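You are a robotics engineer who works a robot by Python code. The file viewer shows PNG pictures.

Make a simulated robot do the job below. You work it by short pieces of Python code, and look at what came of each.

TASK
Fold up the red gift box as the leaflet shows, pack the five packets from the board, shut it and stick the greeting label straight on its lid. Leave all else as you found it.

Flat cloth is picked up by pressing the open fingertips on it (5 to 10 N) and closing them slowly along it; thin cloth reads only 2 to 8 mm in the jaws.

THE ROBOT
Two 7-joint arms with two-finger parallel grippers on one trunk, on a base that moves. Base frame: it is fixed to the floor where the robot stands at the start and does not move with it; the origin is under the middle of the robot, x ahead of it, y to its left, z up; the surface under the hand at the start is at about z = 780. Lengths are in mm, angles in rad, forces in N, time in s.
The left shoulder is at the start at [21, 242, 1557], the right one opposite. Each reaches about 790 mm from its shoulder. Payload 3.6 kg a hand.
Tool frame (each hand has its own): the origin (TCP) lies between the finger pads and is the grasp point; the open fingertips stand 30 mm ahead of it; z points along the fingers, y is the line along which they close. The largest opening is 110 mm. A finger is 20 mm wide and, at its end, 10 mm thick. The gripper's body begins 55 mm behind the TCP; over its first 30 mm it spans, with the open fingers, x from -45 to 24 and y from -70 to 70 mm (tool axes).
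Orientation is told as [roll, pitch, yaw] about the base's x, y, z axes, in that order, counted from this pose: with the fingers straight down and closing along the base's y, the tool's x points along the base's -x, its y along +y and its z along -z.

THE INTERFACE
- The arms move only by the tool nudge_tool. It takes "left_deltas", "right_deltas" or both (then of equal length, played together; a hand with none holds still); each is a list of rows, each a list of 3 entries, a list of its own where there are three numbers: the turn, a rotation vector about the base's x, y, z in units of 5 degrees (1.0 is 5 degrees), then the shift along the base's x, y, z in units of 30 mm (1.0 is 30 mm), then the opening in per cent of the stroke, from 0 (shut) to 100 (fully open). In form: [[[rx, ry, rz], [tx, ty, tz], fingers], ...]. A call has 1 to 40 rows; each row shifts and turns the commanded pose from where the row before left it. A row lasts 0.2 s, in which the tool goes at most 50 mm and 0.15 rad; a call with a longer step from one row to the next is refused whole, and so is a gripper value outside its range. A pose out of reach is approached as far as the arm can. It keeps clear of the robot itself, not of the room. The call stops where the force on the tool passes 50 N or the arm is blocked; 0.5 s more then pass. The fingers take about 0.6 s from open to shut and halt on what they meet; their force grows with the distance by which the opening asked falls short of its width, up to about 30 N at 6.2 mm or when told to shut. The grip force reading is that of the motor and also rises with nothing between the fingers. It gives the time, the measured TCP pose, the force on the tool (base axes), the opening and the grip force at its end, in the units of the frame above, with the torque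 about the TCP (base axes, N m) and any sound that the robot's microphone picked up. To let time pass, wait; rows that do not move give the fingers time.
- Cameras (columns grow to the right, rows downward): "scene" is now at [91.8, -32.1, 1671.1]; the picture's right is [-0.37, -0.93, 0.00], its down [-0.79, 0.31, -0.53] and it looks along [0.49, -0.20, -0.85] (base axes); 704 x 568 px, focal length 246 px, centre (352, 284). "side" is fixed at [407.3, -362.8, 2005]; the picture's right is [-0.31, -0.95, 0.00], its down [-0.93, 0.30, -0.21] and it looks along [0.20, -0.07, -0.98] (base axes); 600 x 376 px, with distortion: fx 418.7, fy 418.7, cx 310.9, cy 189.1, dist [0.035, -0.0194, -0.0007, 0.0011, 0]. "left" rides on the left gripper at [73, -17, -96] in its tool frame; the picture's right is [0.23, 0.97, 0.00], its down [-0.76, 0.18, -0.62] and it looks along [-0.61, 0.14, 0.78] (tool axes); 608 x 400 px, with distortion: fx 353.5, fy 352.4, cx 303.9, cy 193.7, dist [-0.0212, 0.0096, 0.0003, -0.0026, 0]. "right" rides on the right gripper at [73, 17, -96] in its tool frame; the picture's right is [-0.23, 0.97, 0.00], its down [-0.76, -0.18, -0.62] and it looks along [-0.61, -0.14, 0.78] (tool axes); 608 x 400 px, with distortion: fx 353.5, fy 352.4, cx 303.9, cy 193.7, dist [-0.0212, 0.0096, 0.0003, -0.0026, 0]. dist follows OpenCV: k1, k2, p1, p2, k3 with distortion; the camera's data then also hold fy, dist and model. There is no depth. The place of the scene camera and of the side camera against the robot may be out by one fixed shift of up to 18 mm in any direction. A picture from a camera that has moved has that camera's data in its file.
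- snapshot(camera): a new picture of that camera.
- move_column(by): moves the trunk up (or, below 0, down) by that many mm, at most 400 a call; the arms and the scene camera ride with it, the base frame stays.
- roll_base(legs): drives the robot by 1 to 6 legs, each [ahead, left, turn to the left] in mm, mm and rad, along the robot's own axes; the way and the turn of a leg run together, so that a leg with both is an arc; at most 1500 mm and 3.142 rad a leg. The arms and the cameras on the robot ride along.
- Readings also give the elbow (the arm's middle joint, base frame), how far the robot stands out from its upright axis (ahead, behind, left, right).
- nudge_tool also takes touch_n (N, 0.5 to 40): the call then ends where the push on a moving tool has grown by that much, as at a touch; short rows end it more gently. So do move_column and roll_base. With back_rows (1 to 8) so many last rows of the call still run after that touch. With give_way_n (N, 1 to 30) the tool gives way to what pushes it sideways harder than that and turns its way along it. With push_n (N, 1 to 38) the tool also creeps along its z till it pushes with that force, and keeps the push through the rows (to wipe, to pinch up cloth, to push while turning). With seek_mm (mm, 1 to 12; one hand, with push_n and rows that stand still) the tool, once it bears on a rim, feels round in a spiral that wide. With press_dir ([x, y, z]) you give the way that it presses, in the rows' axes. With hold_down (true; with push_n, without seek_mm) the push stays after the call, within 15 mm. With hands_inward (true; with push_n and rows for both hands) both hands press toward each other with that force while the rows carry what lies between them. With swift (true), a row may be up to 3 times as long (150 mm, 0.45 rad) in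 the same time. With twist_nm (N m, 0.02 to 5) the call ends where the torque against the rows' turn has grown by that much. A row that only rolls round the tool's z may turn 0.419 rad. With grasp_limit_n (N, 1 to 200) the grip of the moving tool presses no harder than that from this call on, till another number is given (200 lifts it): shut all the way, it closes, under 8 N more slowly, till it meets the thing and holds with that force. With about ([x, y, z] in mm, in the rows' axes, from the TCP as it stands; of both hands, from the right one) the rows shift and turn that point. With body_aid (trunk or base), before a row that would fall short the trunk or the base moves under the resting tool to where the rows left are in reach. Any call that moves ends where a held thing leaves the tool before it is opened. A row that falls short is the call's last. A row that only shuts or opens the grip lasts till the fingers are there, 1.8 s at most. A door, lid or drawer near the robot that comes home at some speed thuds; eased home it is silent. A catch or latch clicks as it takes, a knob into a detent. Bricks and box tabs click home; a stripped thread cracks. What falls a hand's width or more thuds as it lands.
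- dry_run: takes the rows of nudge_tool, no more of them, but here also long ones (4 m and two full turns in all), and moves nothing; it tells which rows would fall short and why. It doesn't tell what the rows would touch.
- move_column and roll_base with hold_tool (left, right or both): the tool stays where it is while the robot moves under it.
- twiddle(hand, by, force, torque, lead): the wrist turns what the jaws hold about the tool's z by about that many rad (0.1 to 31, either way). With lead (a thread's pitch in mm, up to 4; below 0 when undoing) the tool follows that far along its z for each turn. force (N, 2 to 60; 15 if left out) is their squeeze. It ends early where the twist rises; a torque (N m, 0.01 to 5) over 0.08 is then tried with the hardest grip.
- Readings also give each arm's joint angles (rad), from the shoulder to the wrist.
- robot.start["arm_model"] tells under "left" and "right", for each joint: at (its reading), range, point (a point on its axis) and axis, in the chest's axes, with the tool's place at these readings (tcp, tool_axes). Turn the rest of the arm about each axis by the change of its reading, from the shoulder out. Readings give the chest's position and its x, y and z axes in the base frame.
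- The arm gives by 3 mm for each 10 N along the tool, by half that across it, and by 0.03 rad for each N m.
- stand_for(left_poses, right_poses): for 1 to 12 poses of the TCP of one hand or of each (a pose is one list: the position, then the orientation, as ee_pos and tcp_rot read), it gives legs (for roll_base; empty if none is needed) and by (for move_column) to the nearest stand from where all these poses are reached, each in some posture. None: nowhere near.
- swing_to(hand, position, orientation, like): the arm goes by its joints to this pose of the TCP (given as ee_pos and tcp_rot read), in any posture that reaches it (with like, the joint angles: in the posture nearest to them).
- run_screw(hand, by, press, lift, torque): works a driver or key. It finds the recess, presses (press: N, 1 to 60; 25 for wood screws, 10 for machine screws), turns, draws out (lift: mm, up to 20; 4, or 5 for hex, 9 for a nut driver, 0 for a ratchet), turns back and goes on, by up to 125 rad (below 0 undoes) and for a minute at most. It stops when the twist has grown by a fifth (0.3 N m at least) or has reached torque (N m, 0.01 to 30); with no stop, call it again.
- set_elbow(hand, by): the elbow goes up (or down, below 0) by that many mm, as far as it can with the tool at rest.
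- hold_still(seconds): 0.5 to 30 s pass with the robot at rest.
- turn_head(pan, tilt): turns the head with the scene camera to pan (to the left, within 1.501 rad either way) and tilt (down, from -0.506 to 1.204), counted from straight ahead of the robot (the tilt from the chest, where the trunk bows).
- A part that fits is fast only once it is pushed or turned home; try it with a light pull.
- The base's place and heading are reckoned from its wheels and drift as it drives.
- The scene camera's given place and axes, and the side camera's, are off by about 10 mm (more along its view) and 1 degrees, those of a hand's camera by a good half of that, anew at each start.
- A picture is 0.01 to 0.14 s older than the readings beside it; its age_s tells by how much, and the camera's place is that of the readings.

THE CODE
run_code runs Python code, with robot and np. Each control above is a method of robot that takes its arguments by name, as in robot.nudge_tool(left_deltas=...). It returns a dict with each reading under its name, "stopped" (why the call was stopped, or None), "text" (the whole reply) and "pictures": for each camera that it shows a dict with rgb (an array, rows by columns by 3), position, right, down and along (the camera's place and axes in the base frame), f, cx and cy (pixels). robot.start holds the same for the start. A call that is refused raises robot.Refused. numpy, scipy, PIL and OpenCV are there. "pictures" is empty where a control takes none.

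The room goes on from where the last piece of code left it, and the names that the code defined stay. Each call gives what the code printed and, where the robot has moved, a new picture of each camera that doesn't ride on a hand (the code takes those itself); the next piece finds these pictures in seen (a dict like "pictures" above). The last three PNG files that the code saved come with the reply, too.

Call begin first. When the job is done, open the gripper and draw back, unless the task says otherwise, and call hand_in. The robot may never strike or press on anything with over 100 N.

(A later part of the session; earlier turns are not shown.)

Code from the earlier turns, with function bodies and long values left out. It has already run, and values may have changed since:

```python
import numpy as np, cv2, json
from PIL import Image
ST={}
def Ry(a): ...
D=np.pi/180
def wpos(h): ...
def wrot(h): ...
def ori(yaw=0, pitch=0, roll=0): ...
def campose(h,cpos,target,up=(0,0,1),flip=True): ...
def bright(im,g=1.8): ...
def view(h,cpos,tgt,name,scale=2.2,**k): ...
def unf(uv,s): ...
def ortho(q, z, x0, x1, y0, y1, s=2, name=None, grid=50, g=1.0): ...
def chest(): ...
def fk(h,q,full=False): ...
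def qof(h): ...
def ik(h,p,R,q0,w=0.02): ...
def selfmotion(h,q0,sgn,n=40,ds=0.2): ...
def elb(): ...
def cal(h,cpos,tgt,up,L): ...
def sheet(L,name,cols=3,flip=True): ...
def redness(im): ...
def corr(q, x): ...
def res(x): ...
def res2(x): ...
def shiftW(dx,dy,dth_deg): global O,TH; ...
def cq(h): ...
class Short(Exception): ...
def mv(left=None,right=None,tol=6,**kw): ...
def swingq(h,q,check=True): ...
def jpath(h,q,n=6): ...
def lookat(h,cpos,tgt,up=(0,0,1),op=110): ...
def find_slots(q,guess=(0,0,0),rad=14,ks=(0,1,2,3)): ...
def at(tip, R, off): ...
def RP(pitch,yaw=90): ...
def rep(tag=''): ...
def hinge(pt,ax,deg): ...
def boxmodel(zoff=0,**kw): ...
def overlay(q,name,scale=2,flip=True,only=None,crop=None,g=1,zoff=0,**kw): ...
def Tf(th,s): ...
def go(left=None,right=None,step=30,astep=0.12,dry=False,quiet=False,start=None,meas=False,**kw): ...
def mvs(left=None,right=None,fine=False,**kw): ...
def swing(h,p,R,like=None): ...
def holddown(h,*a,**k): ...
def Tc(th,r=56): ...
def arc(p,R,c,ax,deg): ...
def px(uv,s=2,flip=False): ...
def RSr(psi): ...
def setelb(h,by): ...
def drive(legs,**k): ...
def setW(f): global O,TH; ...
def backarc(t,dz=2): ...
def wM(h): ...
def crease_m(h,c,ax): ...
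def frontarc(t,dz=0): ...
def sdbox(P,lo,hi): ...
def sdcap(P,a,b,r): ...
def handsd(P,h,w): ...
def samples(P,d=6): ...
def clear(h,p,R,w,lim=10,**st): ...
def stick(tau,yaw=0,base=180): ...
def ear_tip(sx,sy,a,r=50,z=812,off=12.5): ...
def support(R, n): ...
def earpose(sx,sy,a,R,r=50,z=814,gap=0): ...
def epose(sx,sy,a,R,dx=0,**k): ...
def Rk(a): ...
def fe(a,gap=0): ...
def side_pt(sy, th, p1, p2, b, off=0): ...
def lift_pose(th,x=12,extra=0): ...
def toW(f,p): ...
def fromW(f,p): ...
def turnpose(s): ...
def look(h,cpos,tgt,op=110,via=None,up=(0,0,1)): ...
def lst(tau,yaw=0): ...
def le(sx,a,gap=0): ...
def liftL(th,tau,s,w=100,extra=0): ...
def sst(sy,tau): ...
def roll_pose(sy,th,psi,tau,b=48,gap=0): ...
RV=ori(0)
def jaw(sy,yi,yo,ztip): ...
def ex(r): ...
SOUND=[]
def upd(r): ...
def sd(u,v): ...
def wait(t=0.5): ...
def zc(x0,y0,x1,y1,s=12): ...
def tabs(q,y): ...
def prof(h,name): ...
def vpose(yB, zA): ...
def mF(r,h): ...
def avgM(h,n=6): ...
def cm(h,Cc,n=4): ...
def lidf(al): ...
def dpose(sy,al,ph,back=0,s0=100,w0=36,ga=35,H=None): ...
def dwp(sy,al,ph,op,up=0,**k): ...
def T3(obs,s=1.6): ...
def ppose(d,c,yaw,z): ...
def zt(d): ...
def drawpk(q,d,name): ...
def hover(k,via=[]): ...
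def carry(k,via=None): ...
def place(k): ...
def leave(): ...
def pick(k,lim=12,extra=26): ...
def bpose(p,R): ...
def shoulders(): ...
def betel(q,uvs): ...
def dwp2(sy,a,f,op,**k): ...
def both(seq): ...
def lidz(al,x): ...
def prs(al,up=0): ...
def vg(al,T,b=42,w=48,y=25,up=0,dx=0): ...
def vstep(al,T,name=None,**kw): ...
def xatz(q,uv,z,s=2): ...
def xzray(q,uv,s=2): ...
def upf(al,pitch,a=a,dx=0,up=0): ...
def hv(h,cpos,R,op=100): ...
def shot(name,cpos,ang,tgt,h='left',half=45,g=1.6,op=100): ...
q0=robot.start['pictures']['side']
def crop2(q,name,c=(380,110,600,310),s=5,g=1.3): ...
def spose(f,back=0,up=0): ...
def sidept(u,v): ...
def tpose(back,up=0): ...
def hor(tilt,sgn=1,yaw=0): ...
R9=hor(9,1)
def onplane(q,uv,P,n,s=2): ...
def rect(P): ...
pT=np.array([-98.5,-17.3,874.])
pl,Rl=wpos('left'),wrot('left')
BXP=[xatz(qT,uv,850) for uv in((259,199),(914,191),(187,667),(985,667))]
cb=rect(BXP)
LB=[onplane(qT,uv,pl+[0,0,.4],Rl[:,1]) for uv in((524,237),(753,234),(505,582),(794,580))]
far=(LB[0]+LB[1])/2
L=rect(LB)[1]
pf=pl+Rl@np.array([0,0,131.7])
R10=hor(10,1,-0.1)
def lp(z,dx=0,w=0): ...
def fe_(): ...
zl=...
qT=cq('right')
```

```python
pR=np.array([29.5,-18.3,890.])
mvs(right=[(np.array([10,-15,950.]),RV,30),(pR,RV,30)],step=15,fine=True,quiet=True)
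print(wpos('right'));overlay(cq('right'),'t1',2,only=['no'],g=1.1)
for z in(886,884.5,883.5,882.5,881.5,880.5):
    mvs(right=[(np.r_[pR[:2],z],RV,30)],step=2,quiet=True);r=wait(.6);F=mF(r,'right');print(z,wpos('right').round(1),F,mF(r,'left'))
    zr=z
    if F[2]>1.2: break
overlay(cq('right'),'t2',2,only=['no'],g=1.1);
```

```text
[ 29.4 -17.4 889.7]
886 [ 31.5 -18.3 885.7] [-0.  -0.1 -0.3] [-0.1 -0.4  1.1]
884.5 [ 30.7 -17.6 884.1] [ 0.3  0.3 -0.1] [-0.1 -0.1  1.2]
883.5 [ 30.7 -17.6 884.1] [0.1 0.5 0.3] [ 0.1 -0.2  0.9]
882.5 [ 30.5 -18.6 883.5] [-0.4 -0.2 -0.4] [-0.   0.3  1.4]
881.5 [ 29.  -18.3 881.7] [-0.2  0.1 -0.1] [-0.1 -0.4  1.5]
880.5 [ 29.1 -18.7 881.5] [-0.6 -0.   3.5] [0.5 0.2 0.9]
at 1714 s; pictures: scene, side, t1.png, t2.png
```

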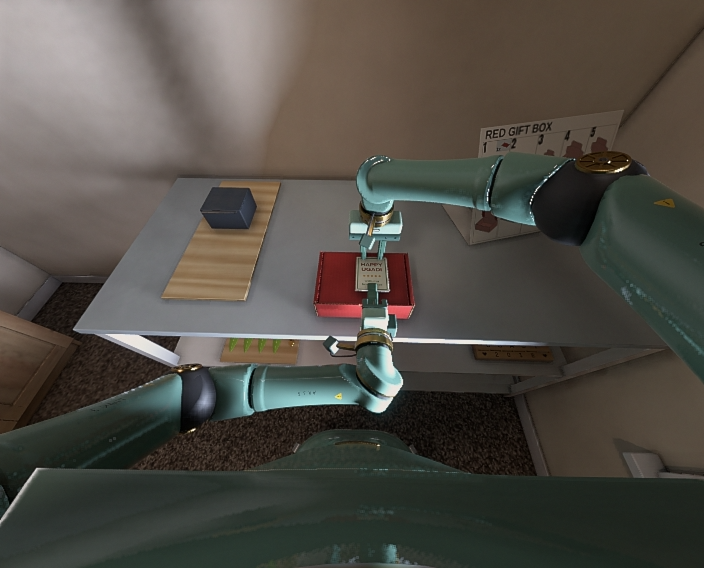

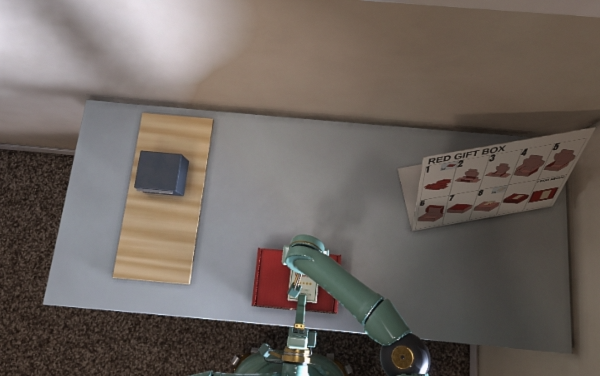

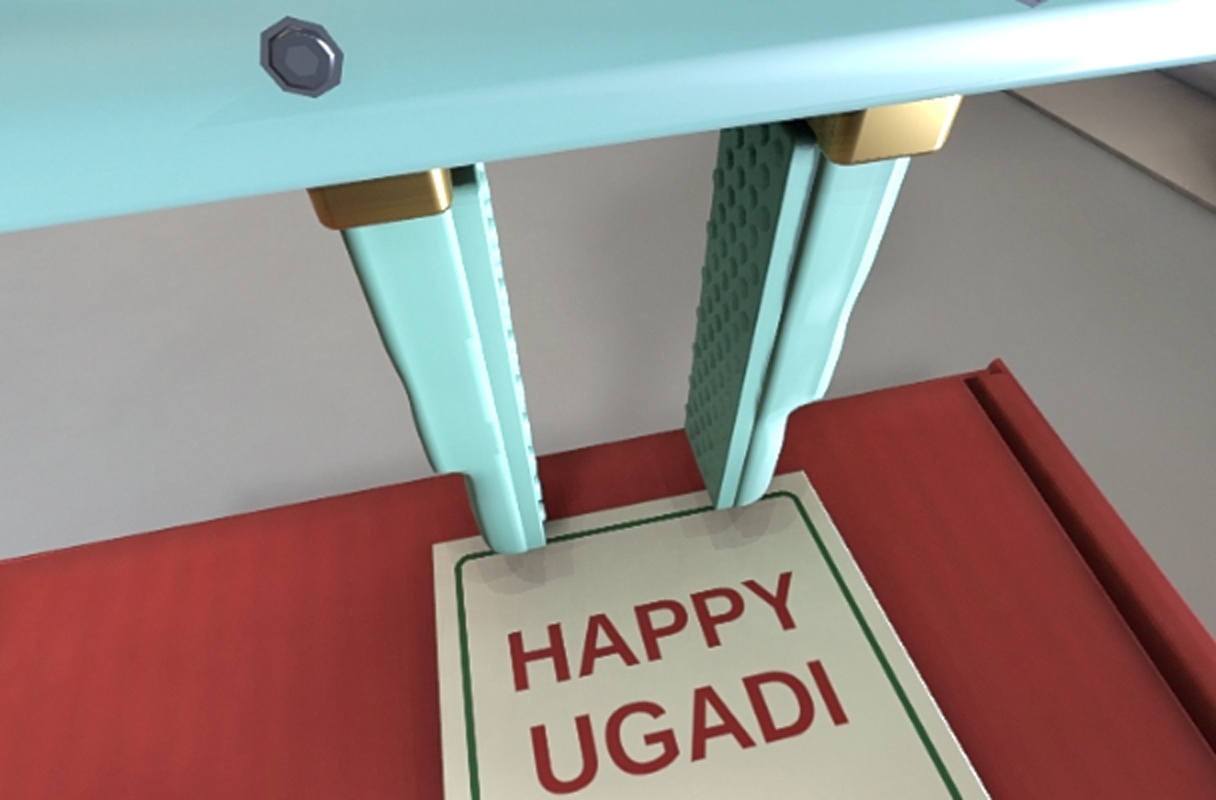

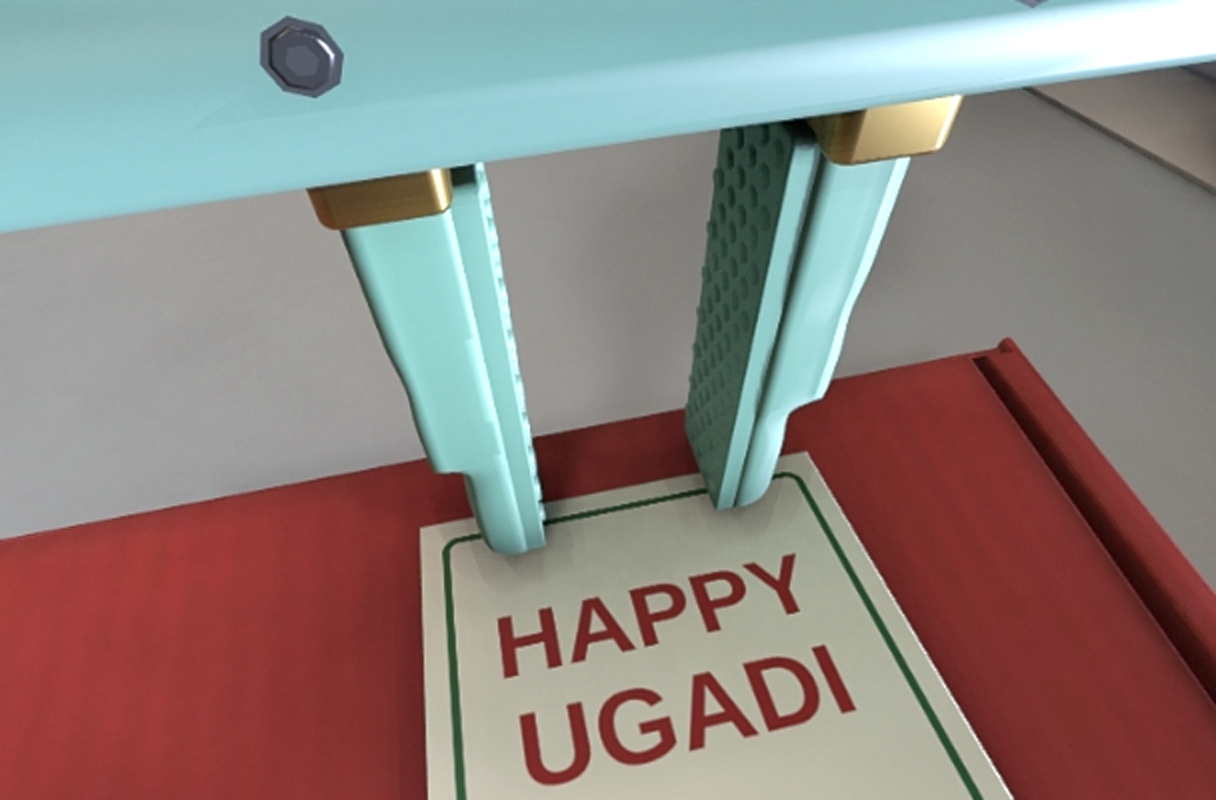

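```python
p_,R_,_=lp(zl+1.5)
r=go(left=[(p_,R_,7)],quiet=True,grasp_limit_n=200);r=wait(1.0);print(ST['left_opening'],mF(r,'left'),mF(r,'right'))
overlay(cq('left'),'t1',2,only=['no'],g=1.1);overlay(cq('right'),'t2',2,only=['no'],g=1.1);
```

```text
8.1 [-0.   0.2 -0.3] [-0.6 -0.4  3.1]
at 1716 s; pictures: scene, side, t1.png, t2.png
```

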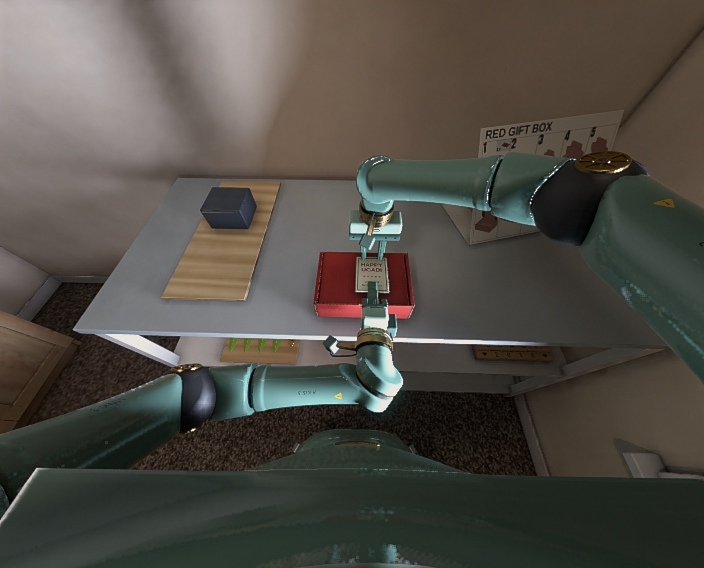

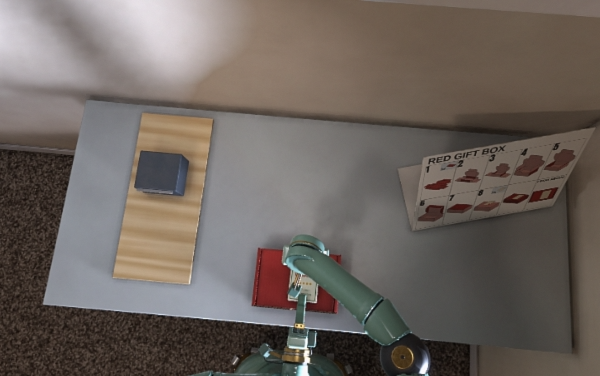

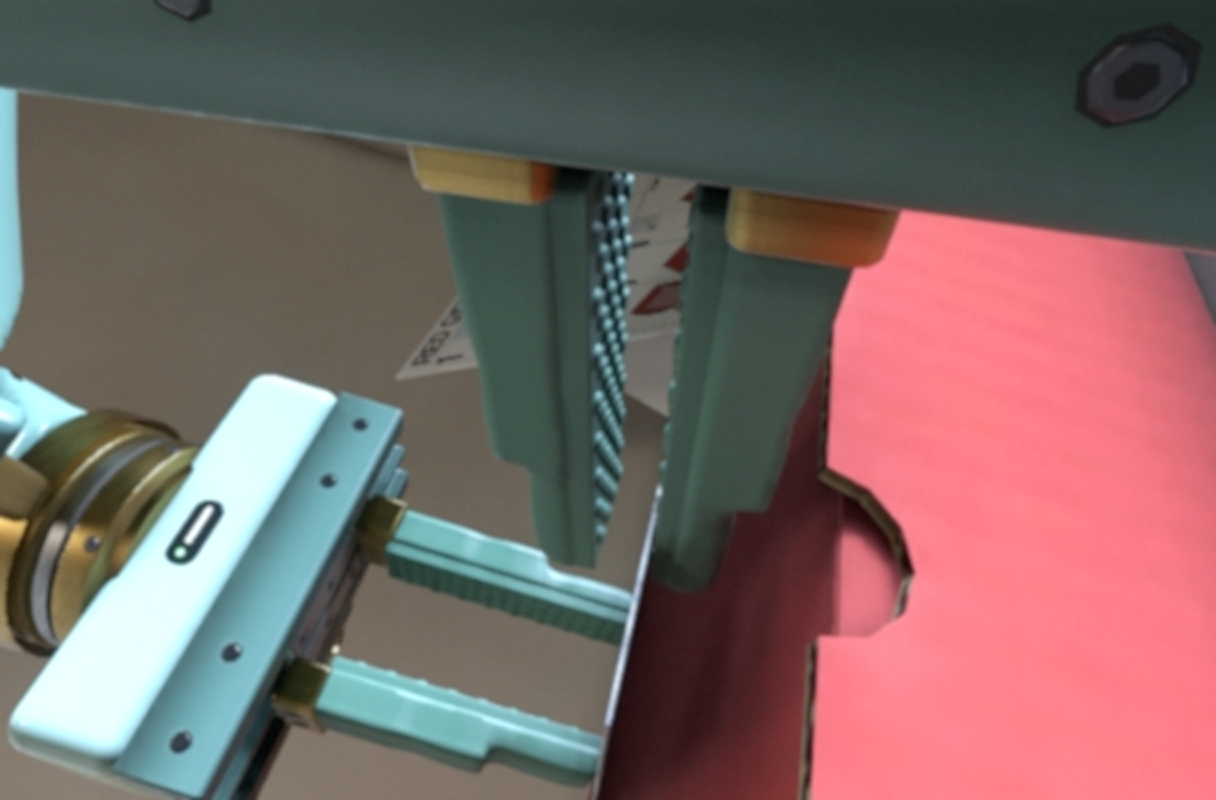

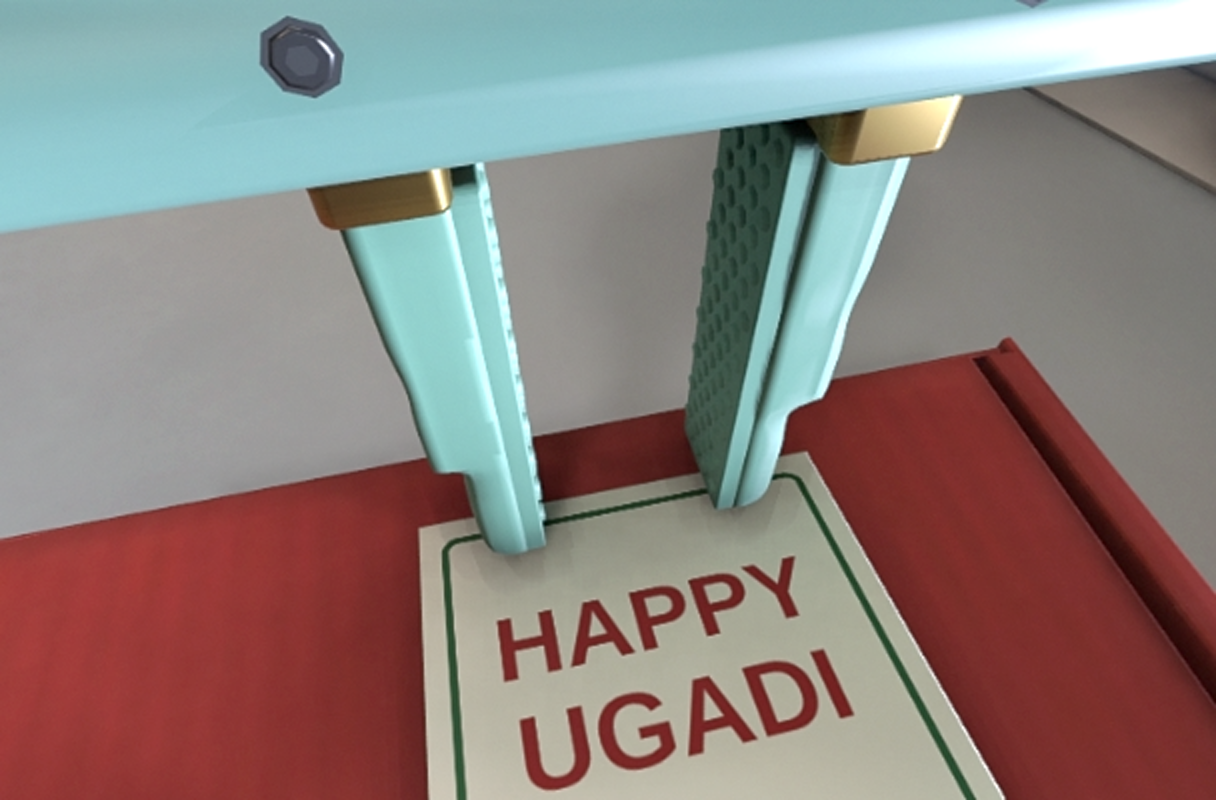

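```python
mvs(left=[(p_+[-10,0,0],R_,7)],step=3,quiet=True);r=wait(.5);print(mF(r,'left'),mF(r,'right'))
r=go(left=[(p_+[-30,0,1],R_,7)],step=3,quiet=True);print(r['stopped']);r=wait(.5);print(wpos('left'),mF(r,'left'),mF(r,'right'))
overlay(cq('left'),'t1',2,only=['no'],g=1.1);overlay(cq('right'),'t2',2,only=['no'],g=1.1);
```

```text
[0.2 0.4 0.1] [ 0.4 -0.7  3.2]
None
[-128.5  -17.5  875.2] [-0.1 -0.3  0. ] [ 0.3  0.2 -0. ]
at 1720 s; pictures: scene, side, t1.png, t2.png
```

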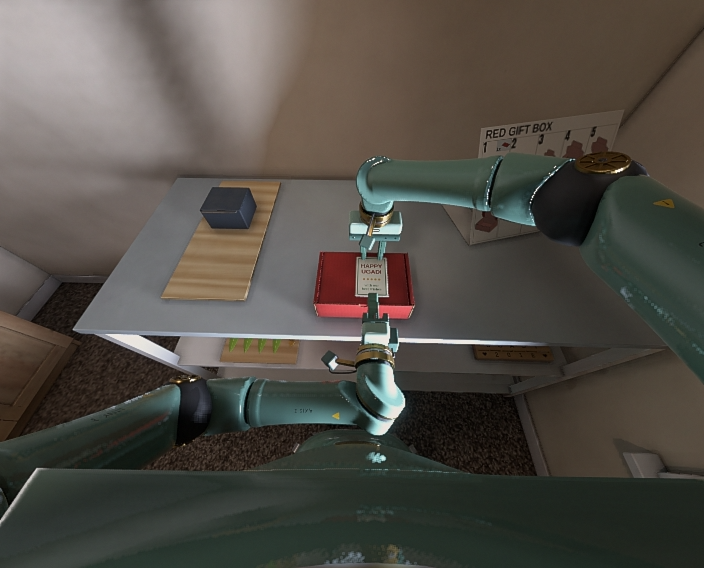

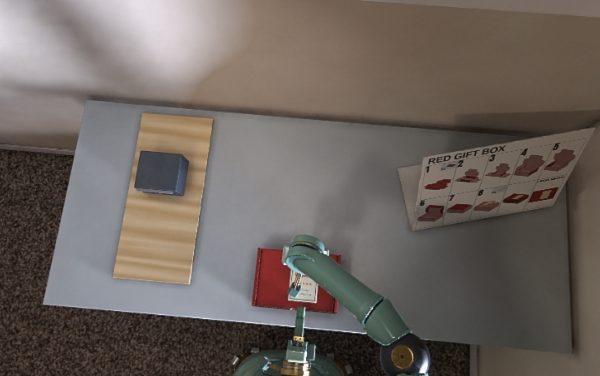

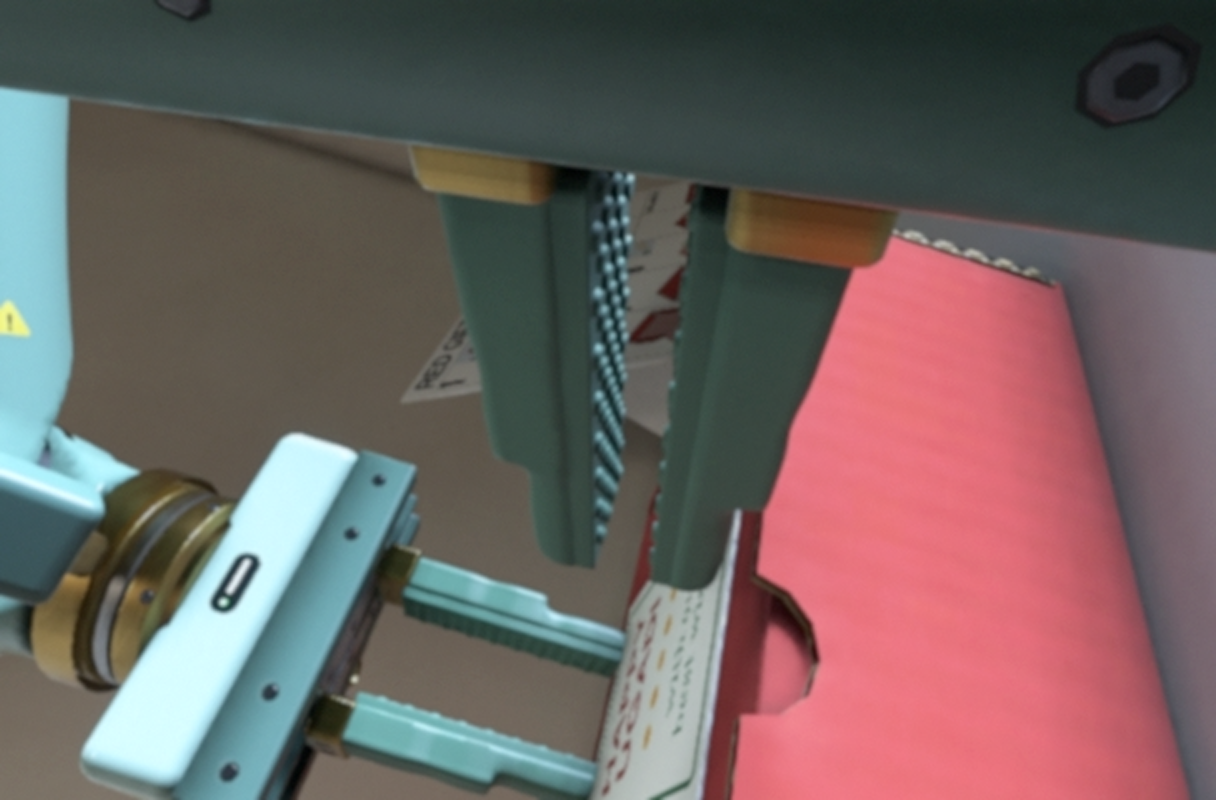

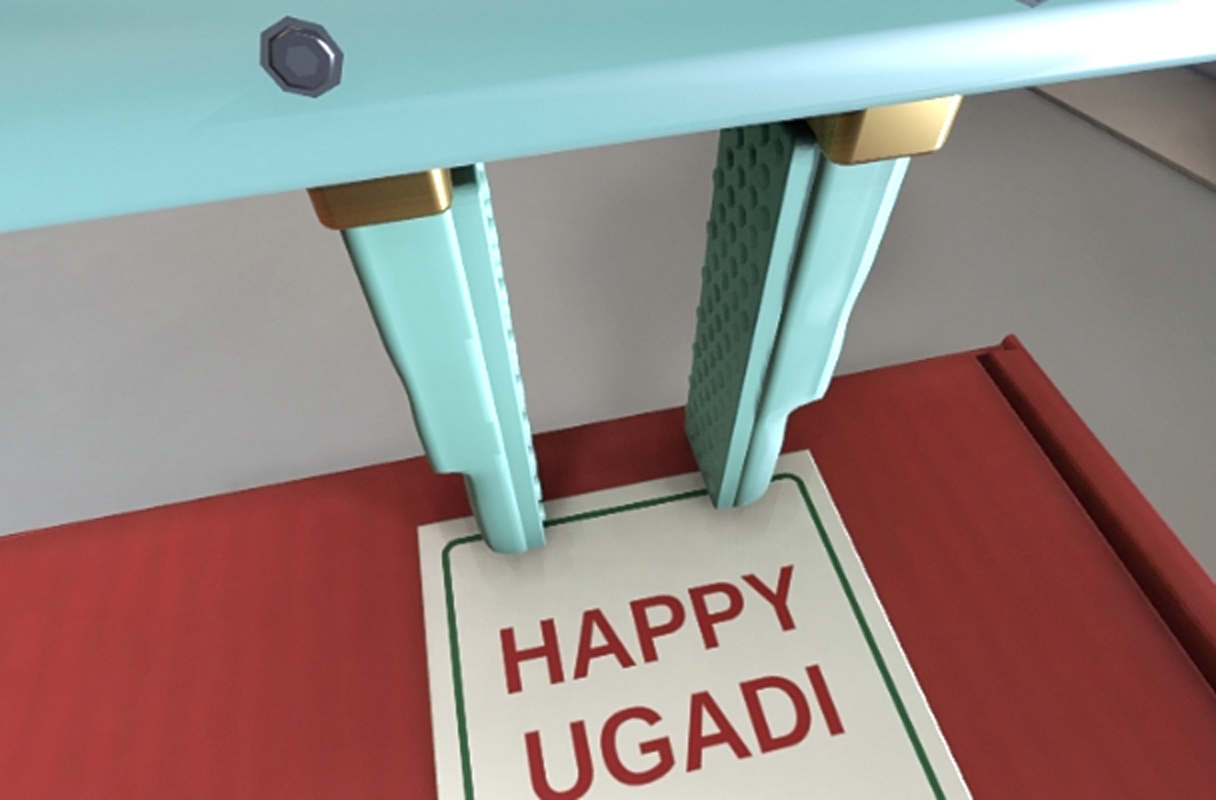

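```python
mvs(right=[(np.r_[pR[:2],900],RV,30)],step=6,quiet=True)
mvs(left=[(p_+[-28,0,40],R_,7),(np.array([-110,120,940.]),hor(20),60),(np.array([-80,260,970.]),Ry(-40*D)@ori(-90),100)],step=20,quiet=True);elb()
pTop,RTop=campose('right',np.array([-95,-10,1075.]),(-25,-10,850),up=(1,0,0))
mvs(right=[(np.array([10,-15,950.]),RV,110),(pTop,RTop,110)],step=20,quiet=True)
def labelpose(q,name):
    im=np.ascontiguousarray(overlay(q,None,2,only=['no'],g=1.2));Image.fromarray(im).save(name+'.png')
    f=im.astype(float);m=((f[...,1]>110)&(f[...,0]>f[...,2])).astype(np.uint8);m[:215]=0;m[640:]=0;m[:,:420]=0;m[:,860:]=0
    cs,_=cv2.findContours(m,cv2.RETR_EXTERNAL,cv2.CHAIN_APPROX_NONE);c=max(cs,key=cv2.contourArea)[:,0]
    n=np.array([-np.sin(1.5*D),0,np.cos(1.5*D)])
    P=np.array([onplane(q,tuple(u),np.array([30,0,850.8]),n) for u in c[::3]])
    rc=cv2.minAreaRect(np.float32(P[:,:2]));return rc
qT=cq('right');print(labelpose(qT,'t1'))
```

```text
left [0.79, 1.03, -0.99, 2.35, 0.99, -1.68, 0.09] [-348.9  509.4 1088.9]
right [1.59, 0.1, -1.89, 1.06, 2.07, -1.46, 1.4] [-146.8 -228.4 1182.9]
((-25.94809341430664, -18.099529266357422), (77.75315856933594, 116.08750915527344), 89.73812866210938)
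at 1729 s; pictures: scene, side, t1.png
```

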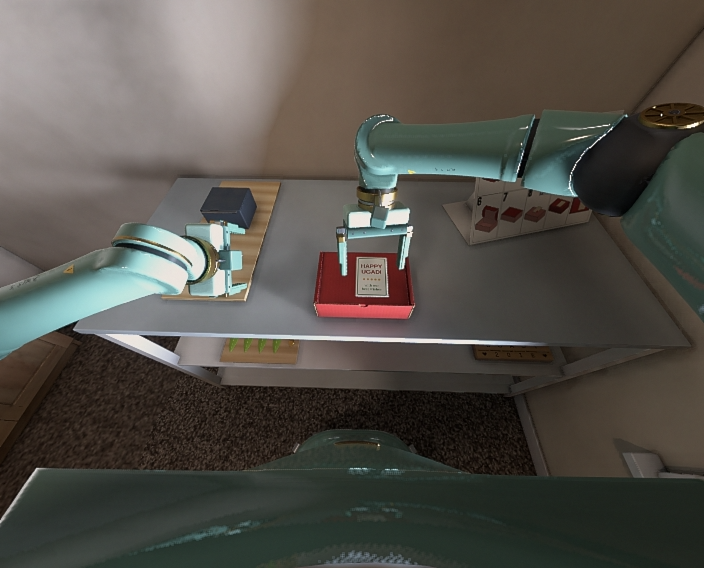

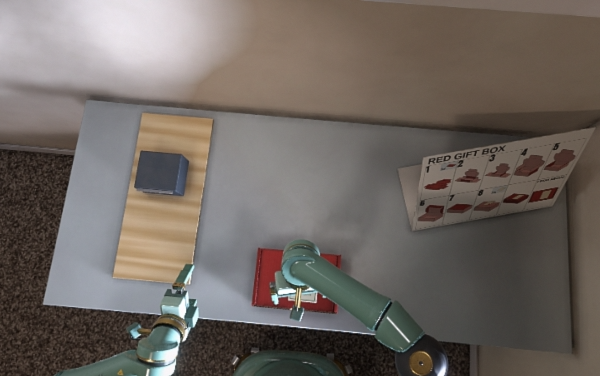

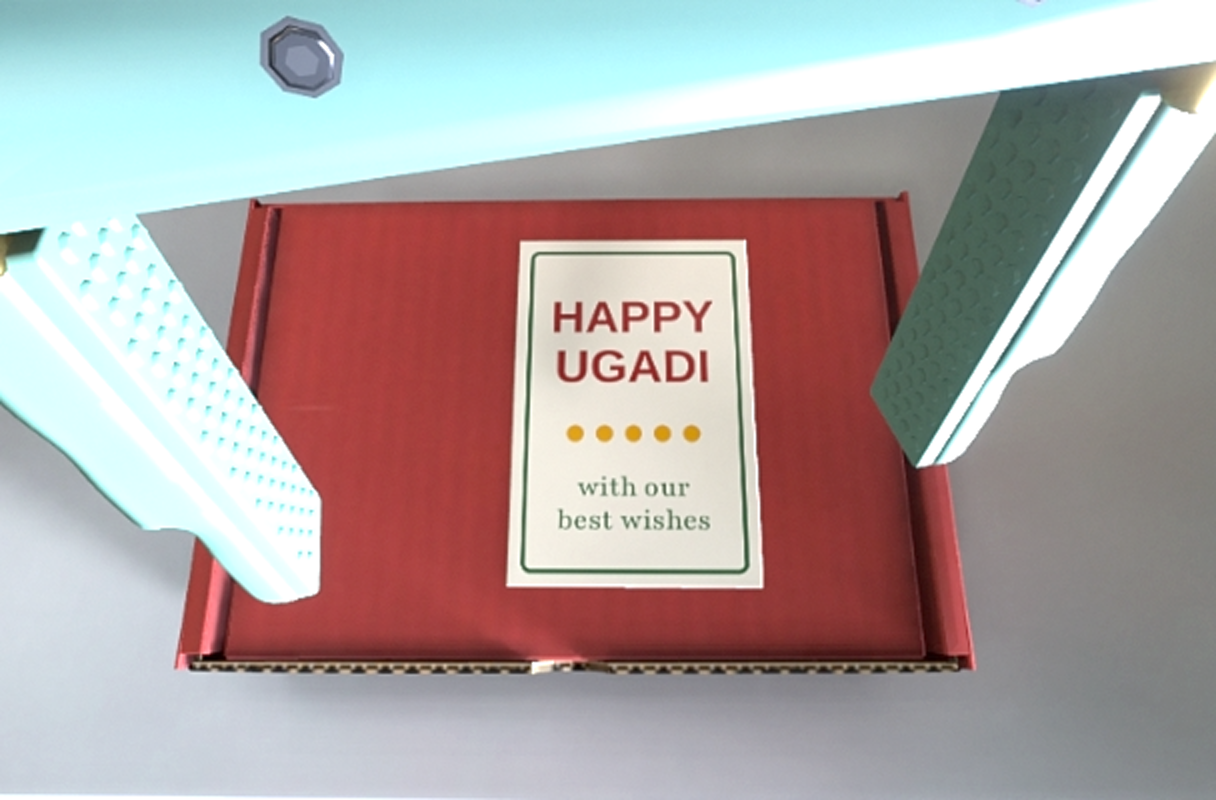

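```python
def zs(x): return 880.6-0.028*(30-x)
def dab(x,y,w,depth=5):
    mvs(right=[(np.array([x,y,zs(x)+10]),RV,w)],step=15,quiet=True)
    mvs(right=[(np.array([x,y,zs(x)+1]),RV,w),(np.array([x,y,zs(x)-depth]),RV,w)],step=2,quiet=True)
    r=wait(1.5);print((x,y,w),wpos('right').round(1),mF(r,'right'))
    mv(right=[(np.array([x,y,zs(x)+10]),RV,w)],step=5,quiet=True)
mvs(right=[(np.array([-26,-18,920.]),RV,0)],quiet=True,fine=True)
dab(-26,-18,0)
overlay(cq('right'),'t1',2,only=['no'],g=1.0)
for x in(16,-5,-26,-47,-68): dab(x,-18,44)
for x in(-68,16): dab(x,-18,0)
overlay(cq('right'),'t2',2,only=['no'],g=1.0);print(SOUND[-3:])
```

```text
(-26, -18, 0) [-27.8 -16.6 879.3] [-1.1 -3.8 12.9]
(16, -18, 44) [ 16.9 -16.7 880.1] [ 0.9 -2.7 16. ]
(-5, -18, 44) [ -5.1 -15.8 880.2] [-0.7 -2.8 14.6]
(-26, -18, 44) [-27.4 -15.4 879.5] [-2.8 -3.  12.8]
(-47, -18, 44) [-48.2 -15.8 878.5] [-1.1 -2.  12.4]
(-68, -18, 44) [-68.9 -16.1 877. ] [-0.2 -1.9 10.3]
(-68, -18, 0) [-68.8 -15.9 876.6] [-2.9 -2.5 12.9]
(16, -18, 0) [ 15.4 -15.8 880.6] [-3.6 -2.6 12. ]
['heard: click, click, click, click', 'heard: click, click', 'heard: click, click']
at 1781 s; pictures: scene, side, t1.png, t2.png
```

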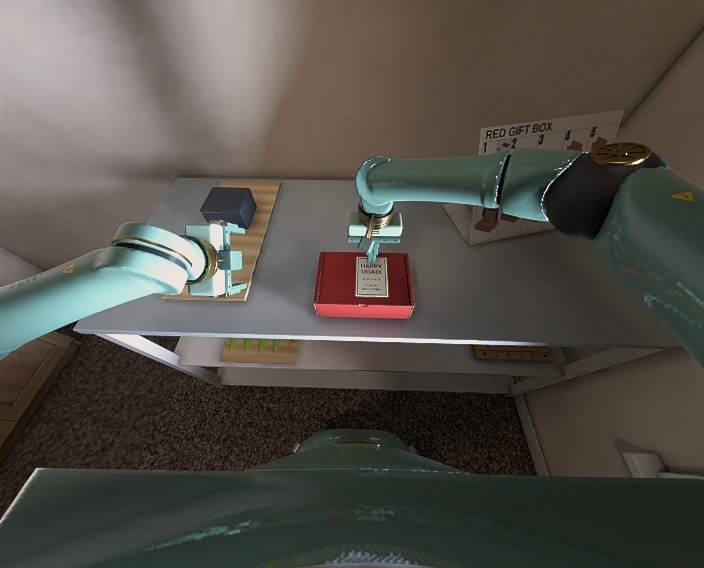

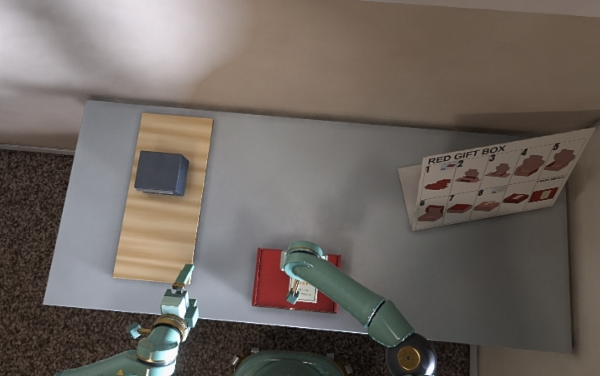

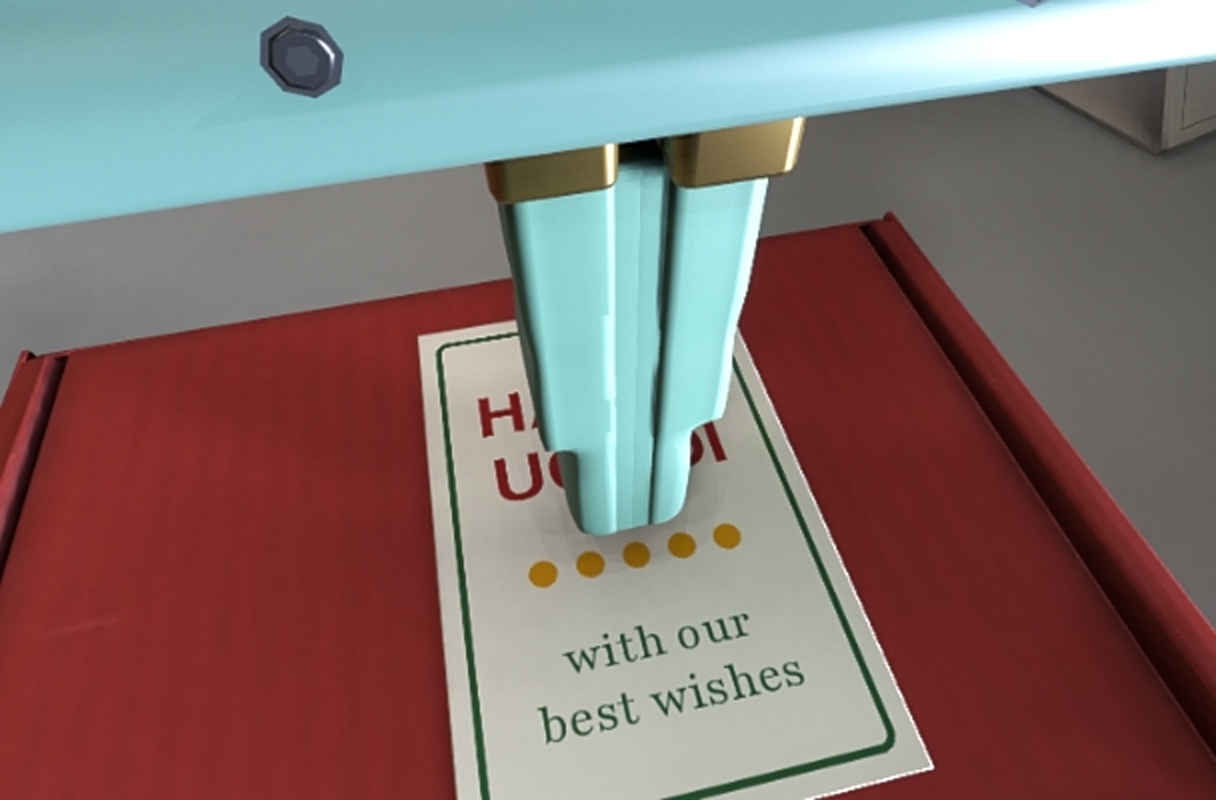

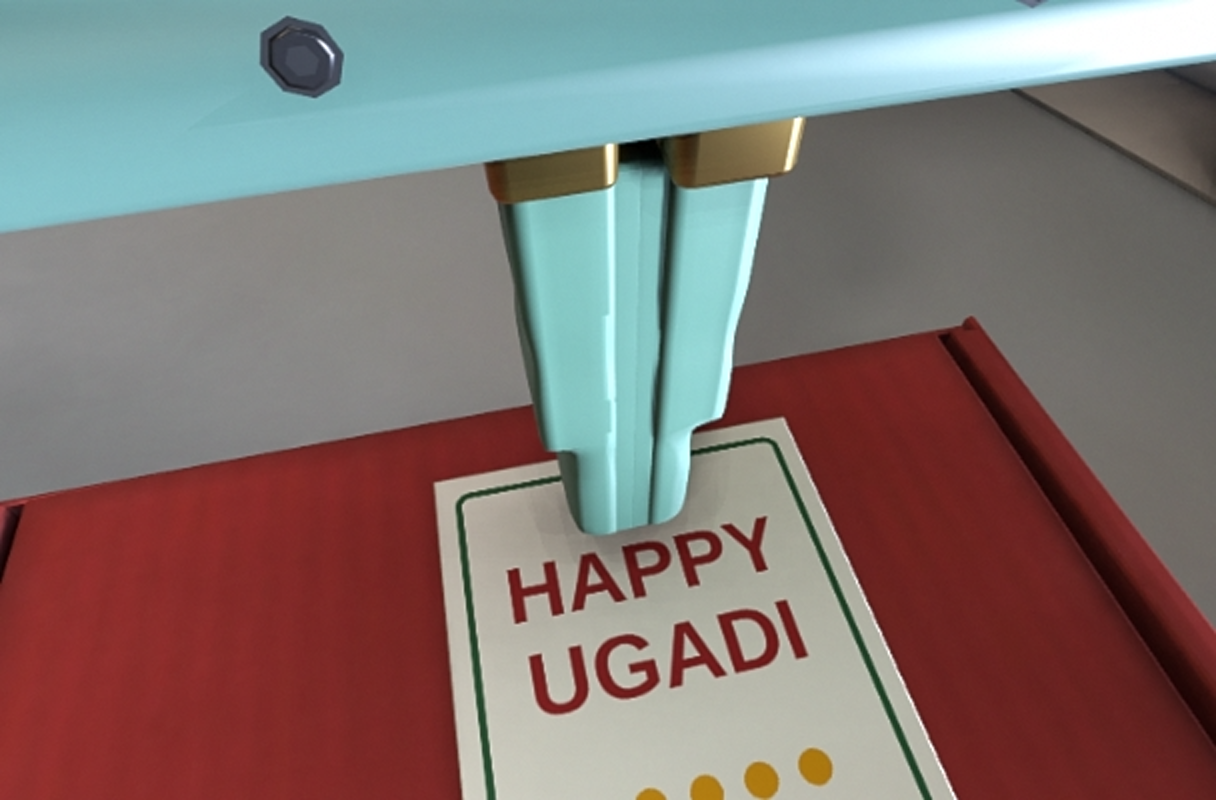

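```python
def rel(name):
    mvs(right=[(np.array([-20,-15,950.]),RV,110),(pTop,RTop,110)],step=20,quiet=True,fine=True)
    q=cq('right');rc=labelpose(q,name);print('label',np.round(rc[0],2),np.round(rc[1],1),round(rc[2],2));return q
qa=rel('t1')
mvs(right=[(np.array([-26,-18,920.]),RV,0),(np.array([-26,-18,884.]),RV,0)],step=15,quiet=True,fine=True)
z=881.5
while z>875:
    z-=0.8;mvs(right=[(np.array([-26,-18,z]),RV,0)],step=2,quiet=True);r=wait(.5);F=mF(r,'right')
    if F[2]>1.5: break
print(z,wpos('right'),F)
for dx in(-2,-4,-6):
    mvs(right=[(np.array([-26+dx,-18,z+0.028*dx]),RV,0)],step=1,quiet=True);r=wait(.5);print(dx,wpos('right').round(1),mF(r,'right'))
mv(right=[(np.array([-32,-18,895.]),RV,0)],step=5,quiet=True)
qb=rel('t2')
```

```text
label [-26.3 -18.3] [ 77.4 115.6] 89.88
879.1000000000001 [-25.7 -16.4 878.9] [-1.2 -0.9  3.6]
-2 [-26.4 -16.4 879.7] [ 1.2 -0.4  1.8]
-4 [-27.6 -18.1 878.8] [ 1.9 -0.4  3.2]
-6 [-31.7 -17.  880.1] [ 1.7 -0.2  3.7]
label [-28.4 -18.9] [ 77.4 115.8] 89.64
at 1803 s; pictures: scene, side, t1.png, t2.png
```

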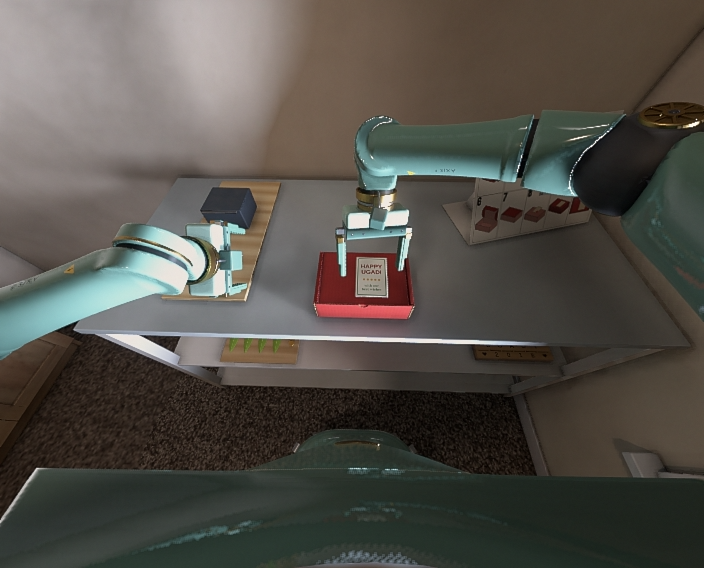

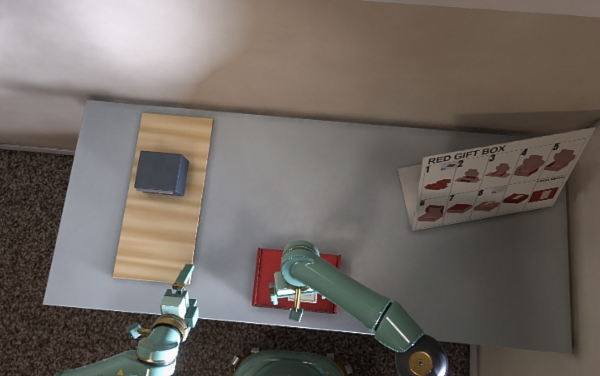

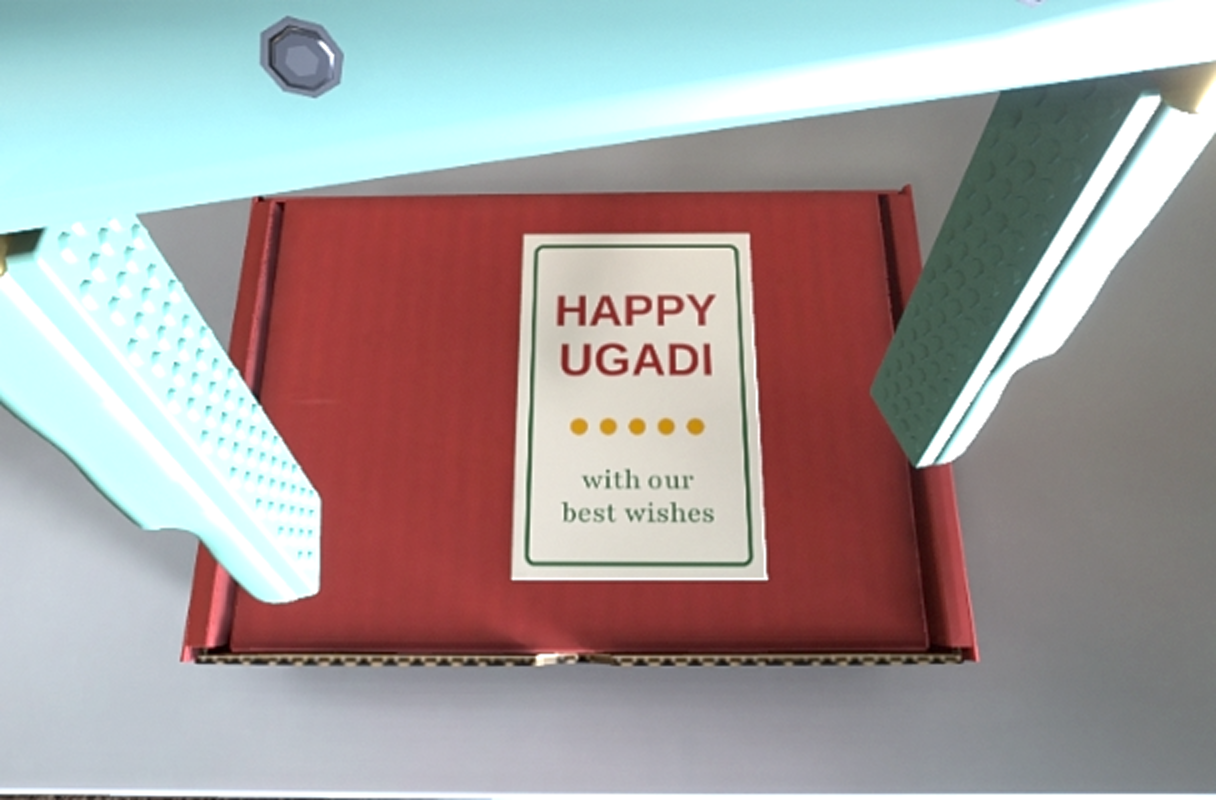

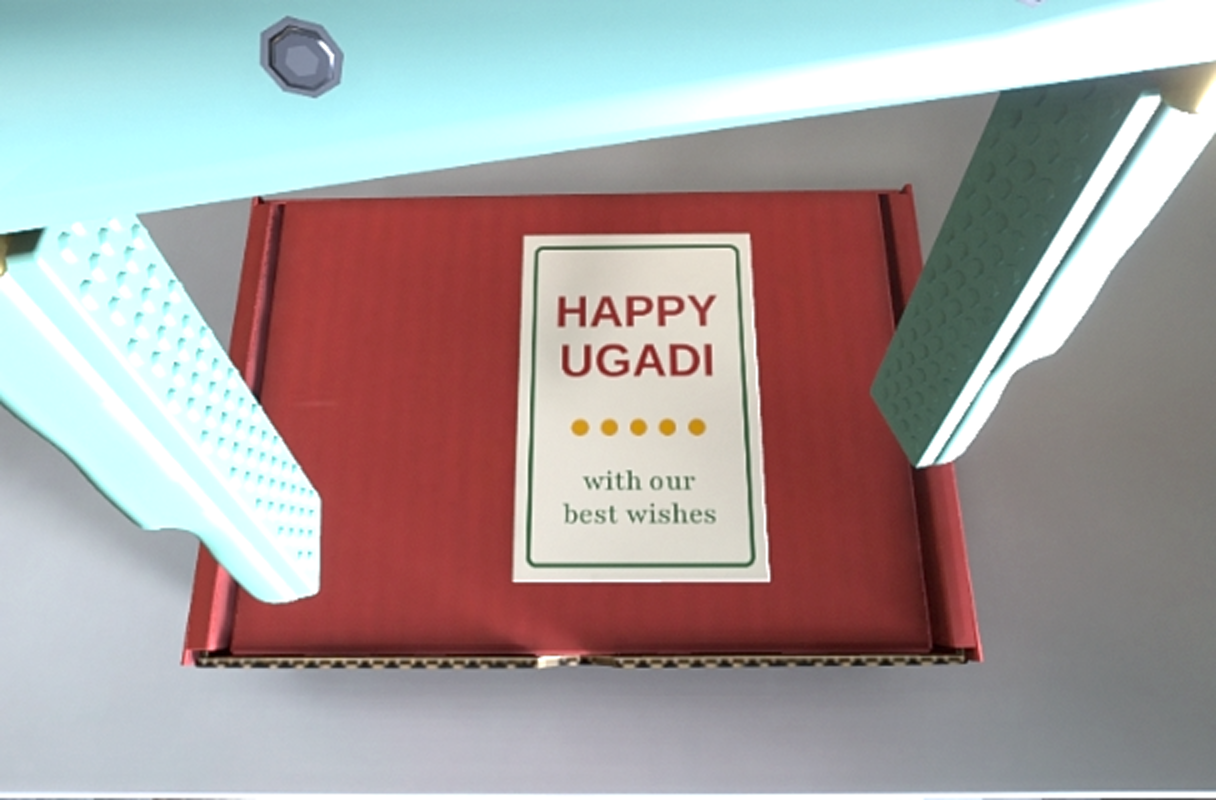

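```python
mvs(right=[(np.array([-70,-150,1010.]),ori(5,5),110),(np.array([-150,-330,1010.]),RV,110)],left=[(np.array([-100,290,990.]),Ry(-30*D)@ori(-60),110),(np.array([-150,350,1010.]),ori(-20,-10),110)],step=20);elb()
wait(10)
qn=cq('side')
a=cv2.resize(q0['rgb'],None,fx=2,fy=2,interpolation=cv2.INTER_CUBIC);b=cv2.resize(qn['rgb'],None,fx=2,fy=2,interpolation=cv2.INTER_CUBIC)
Image.fromarray(cv2.addWeighted(a,.5,b,.5,0)).save('t1.png')
qs=cq('scene'); overlay(qs,'t2',7,flip=False,only=['no'],crop=(290,230,440,340));
Image.fromarray(cv2.resize(robot.start['pictures']['scene']['rgb'],None,fx=1.6,fy=1.6,interpolation=cv2.INTER_CUBIC)).save('t3.png')
```

```text
l [-150.5  348.9 1009.2] rpy [  0.1 -10.3 -20.3] F [1.4 0.2 0. ] M [0.03, 0.01, 0.0] op 110.1 gf 0.1
r [-151.4 -332.6 1007.4] rpy [ 0.1  0.2 -0.1] F [-0.2  0.8  1.5] M [0.01, -0.01, 0.04] op 110.0 gf 0.0
stopped None t 1807.3
left [0.92, 1.35, -0.83, 2.28, 1.93, -1.81, 1.06] [-395.9  557.3 1174.1]
right [1.92, 1.36, -1.92, 2.2, 2.08, -1.74, 1.38] [-361.3 -526.6 1236.6]
at 1817 s; pictures: scene, side, t1.png, t2.png, t3.png
```

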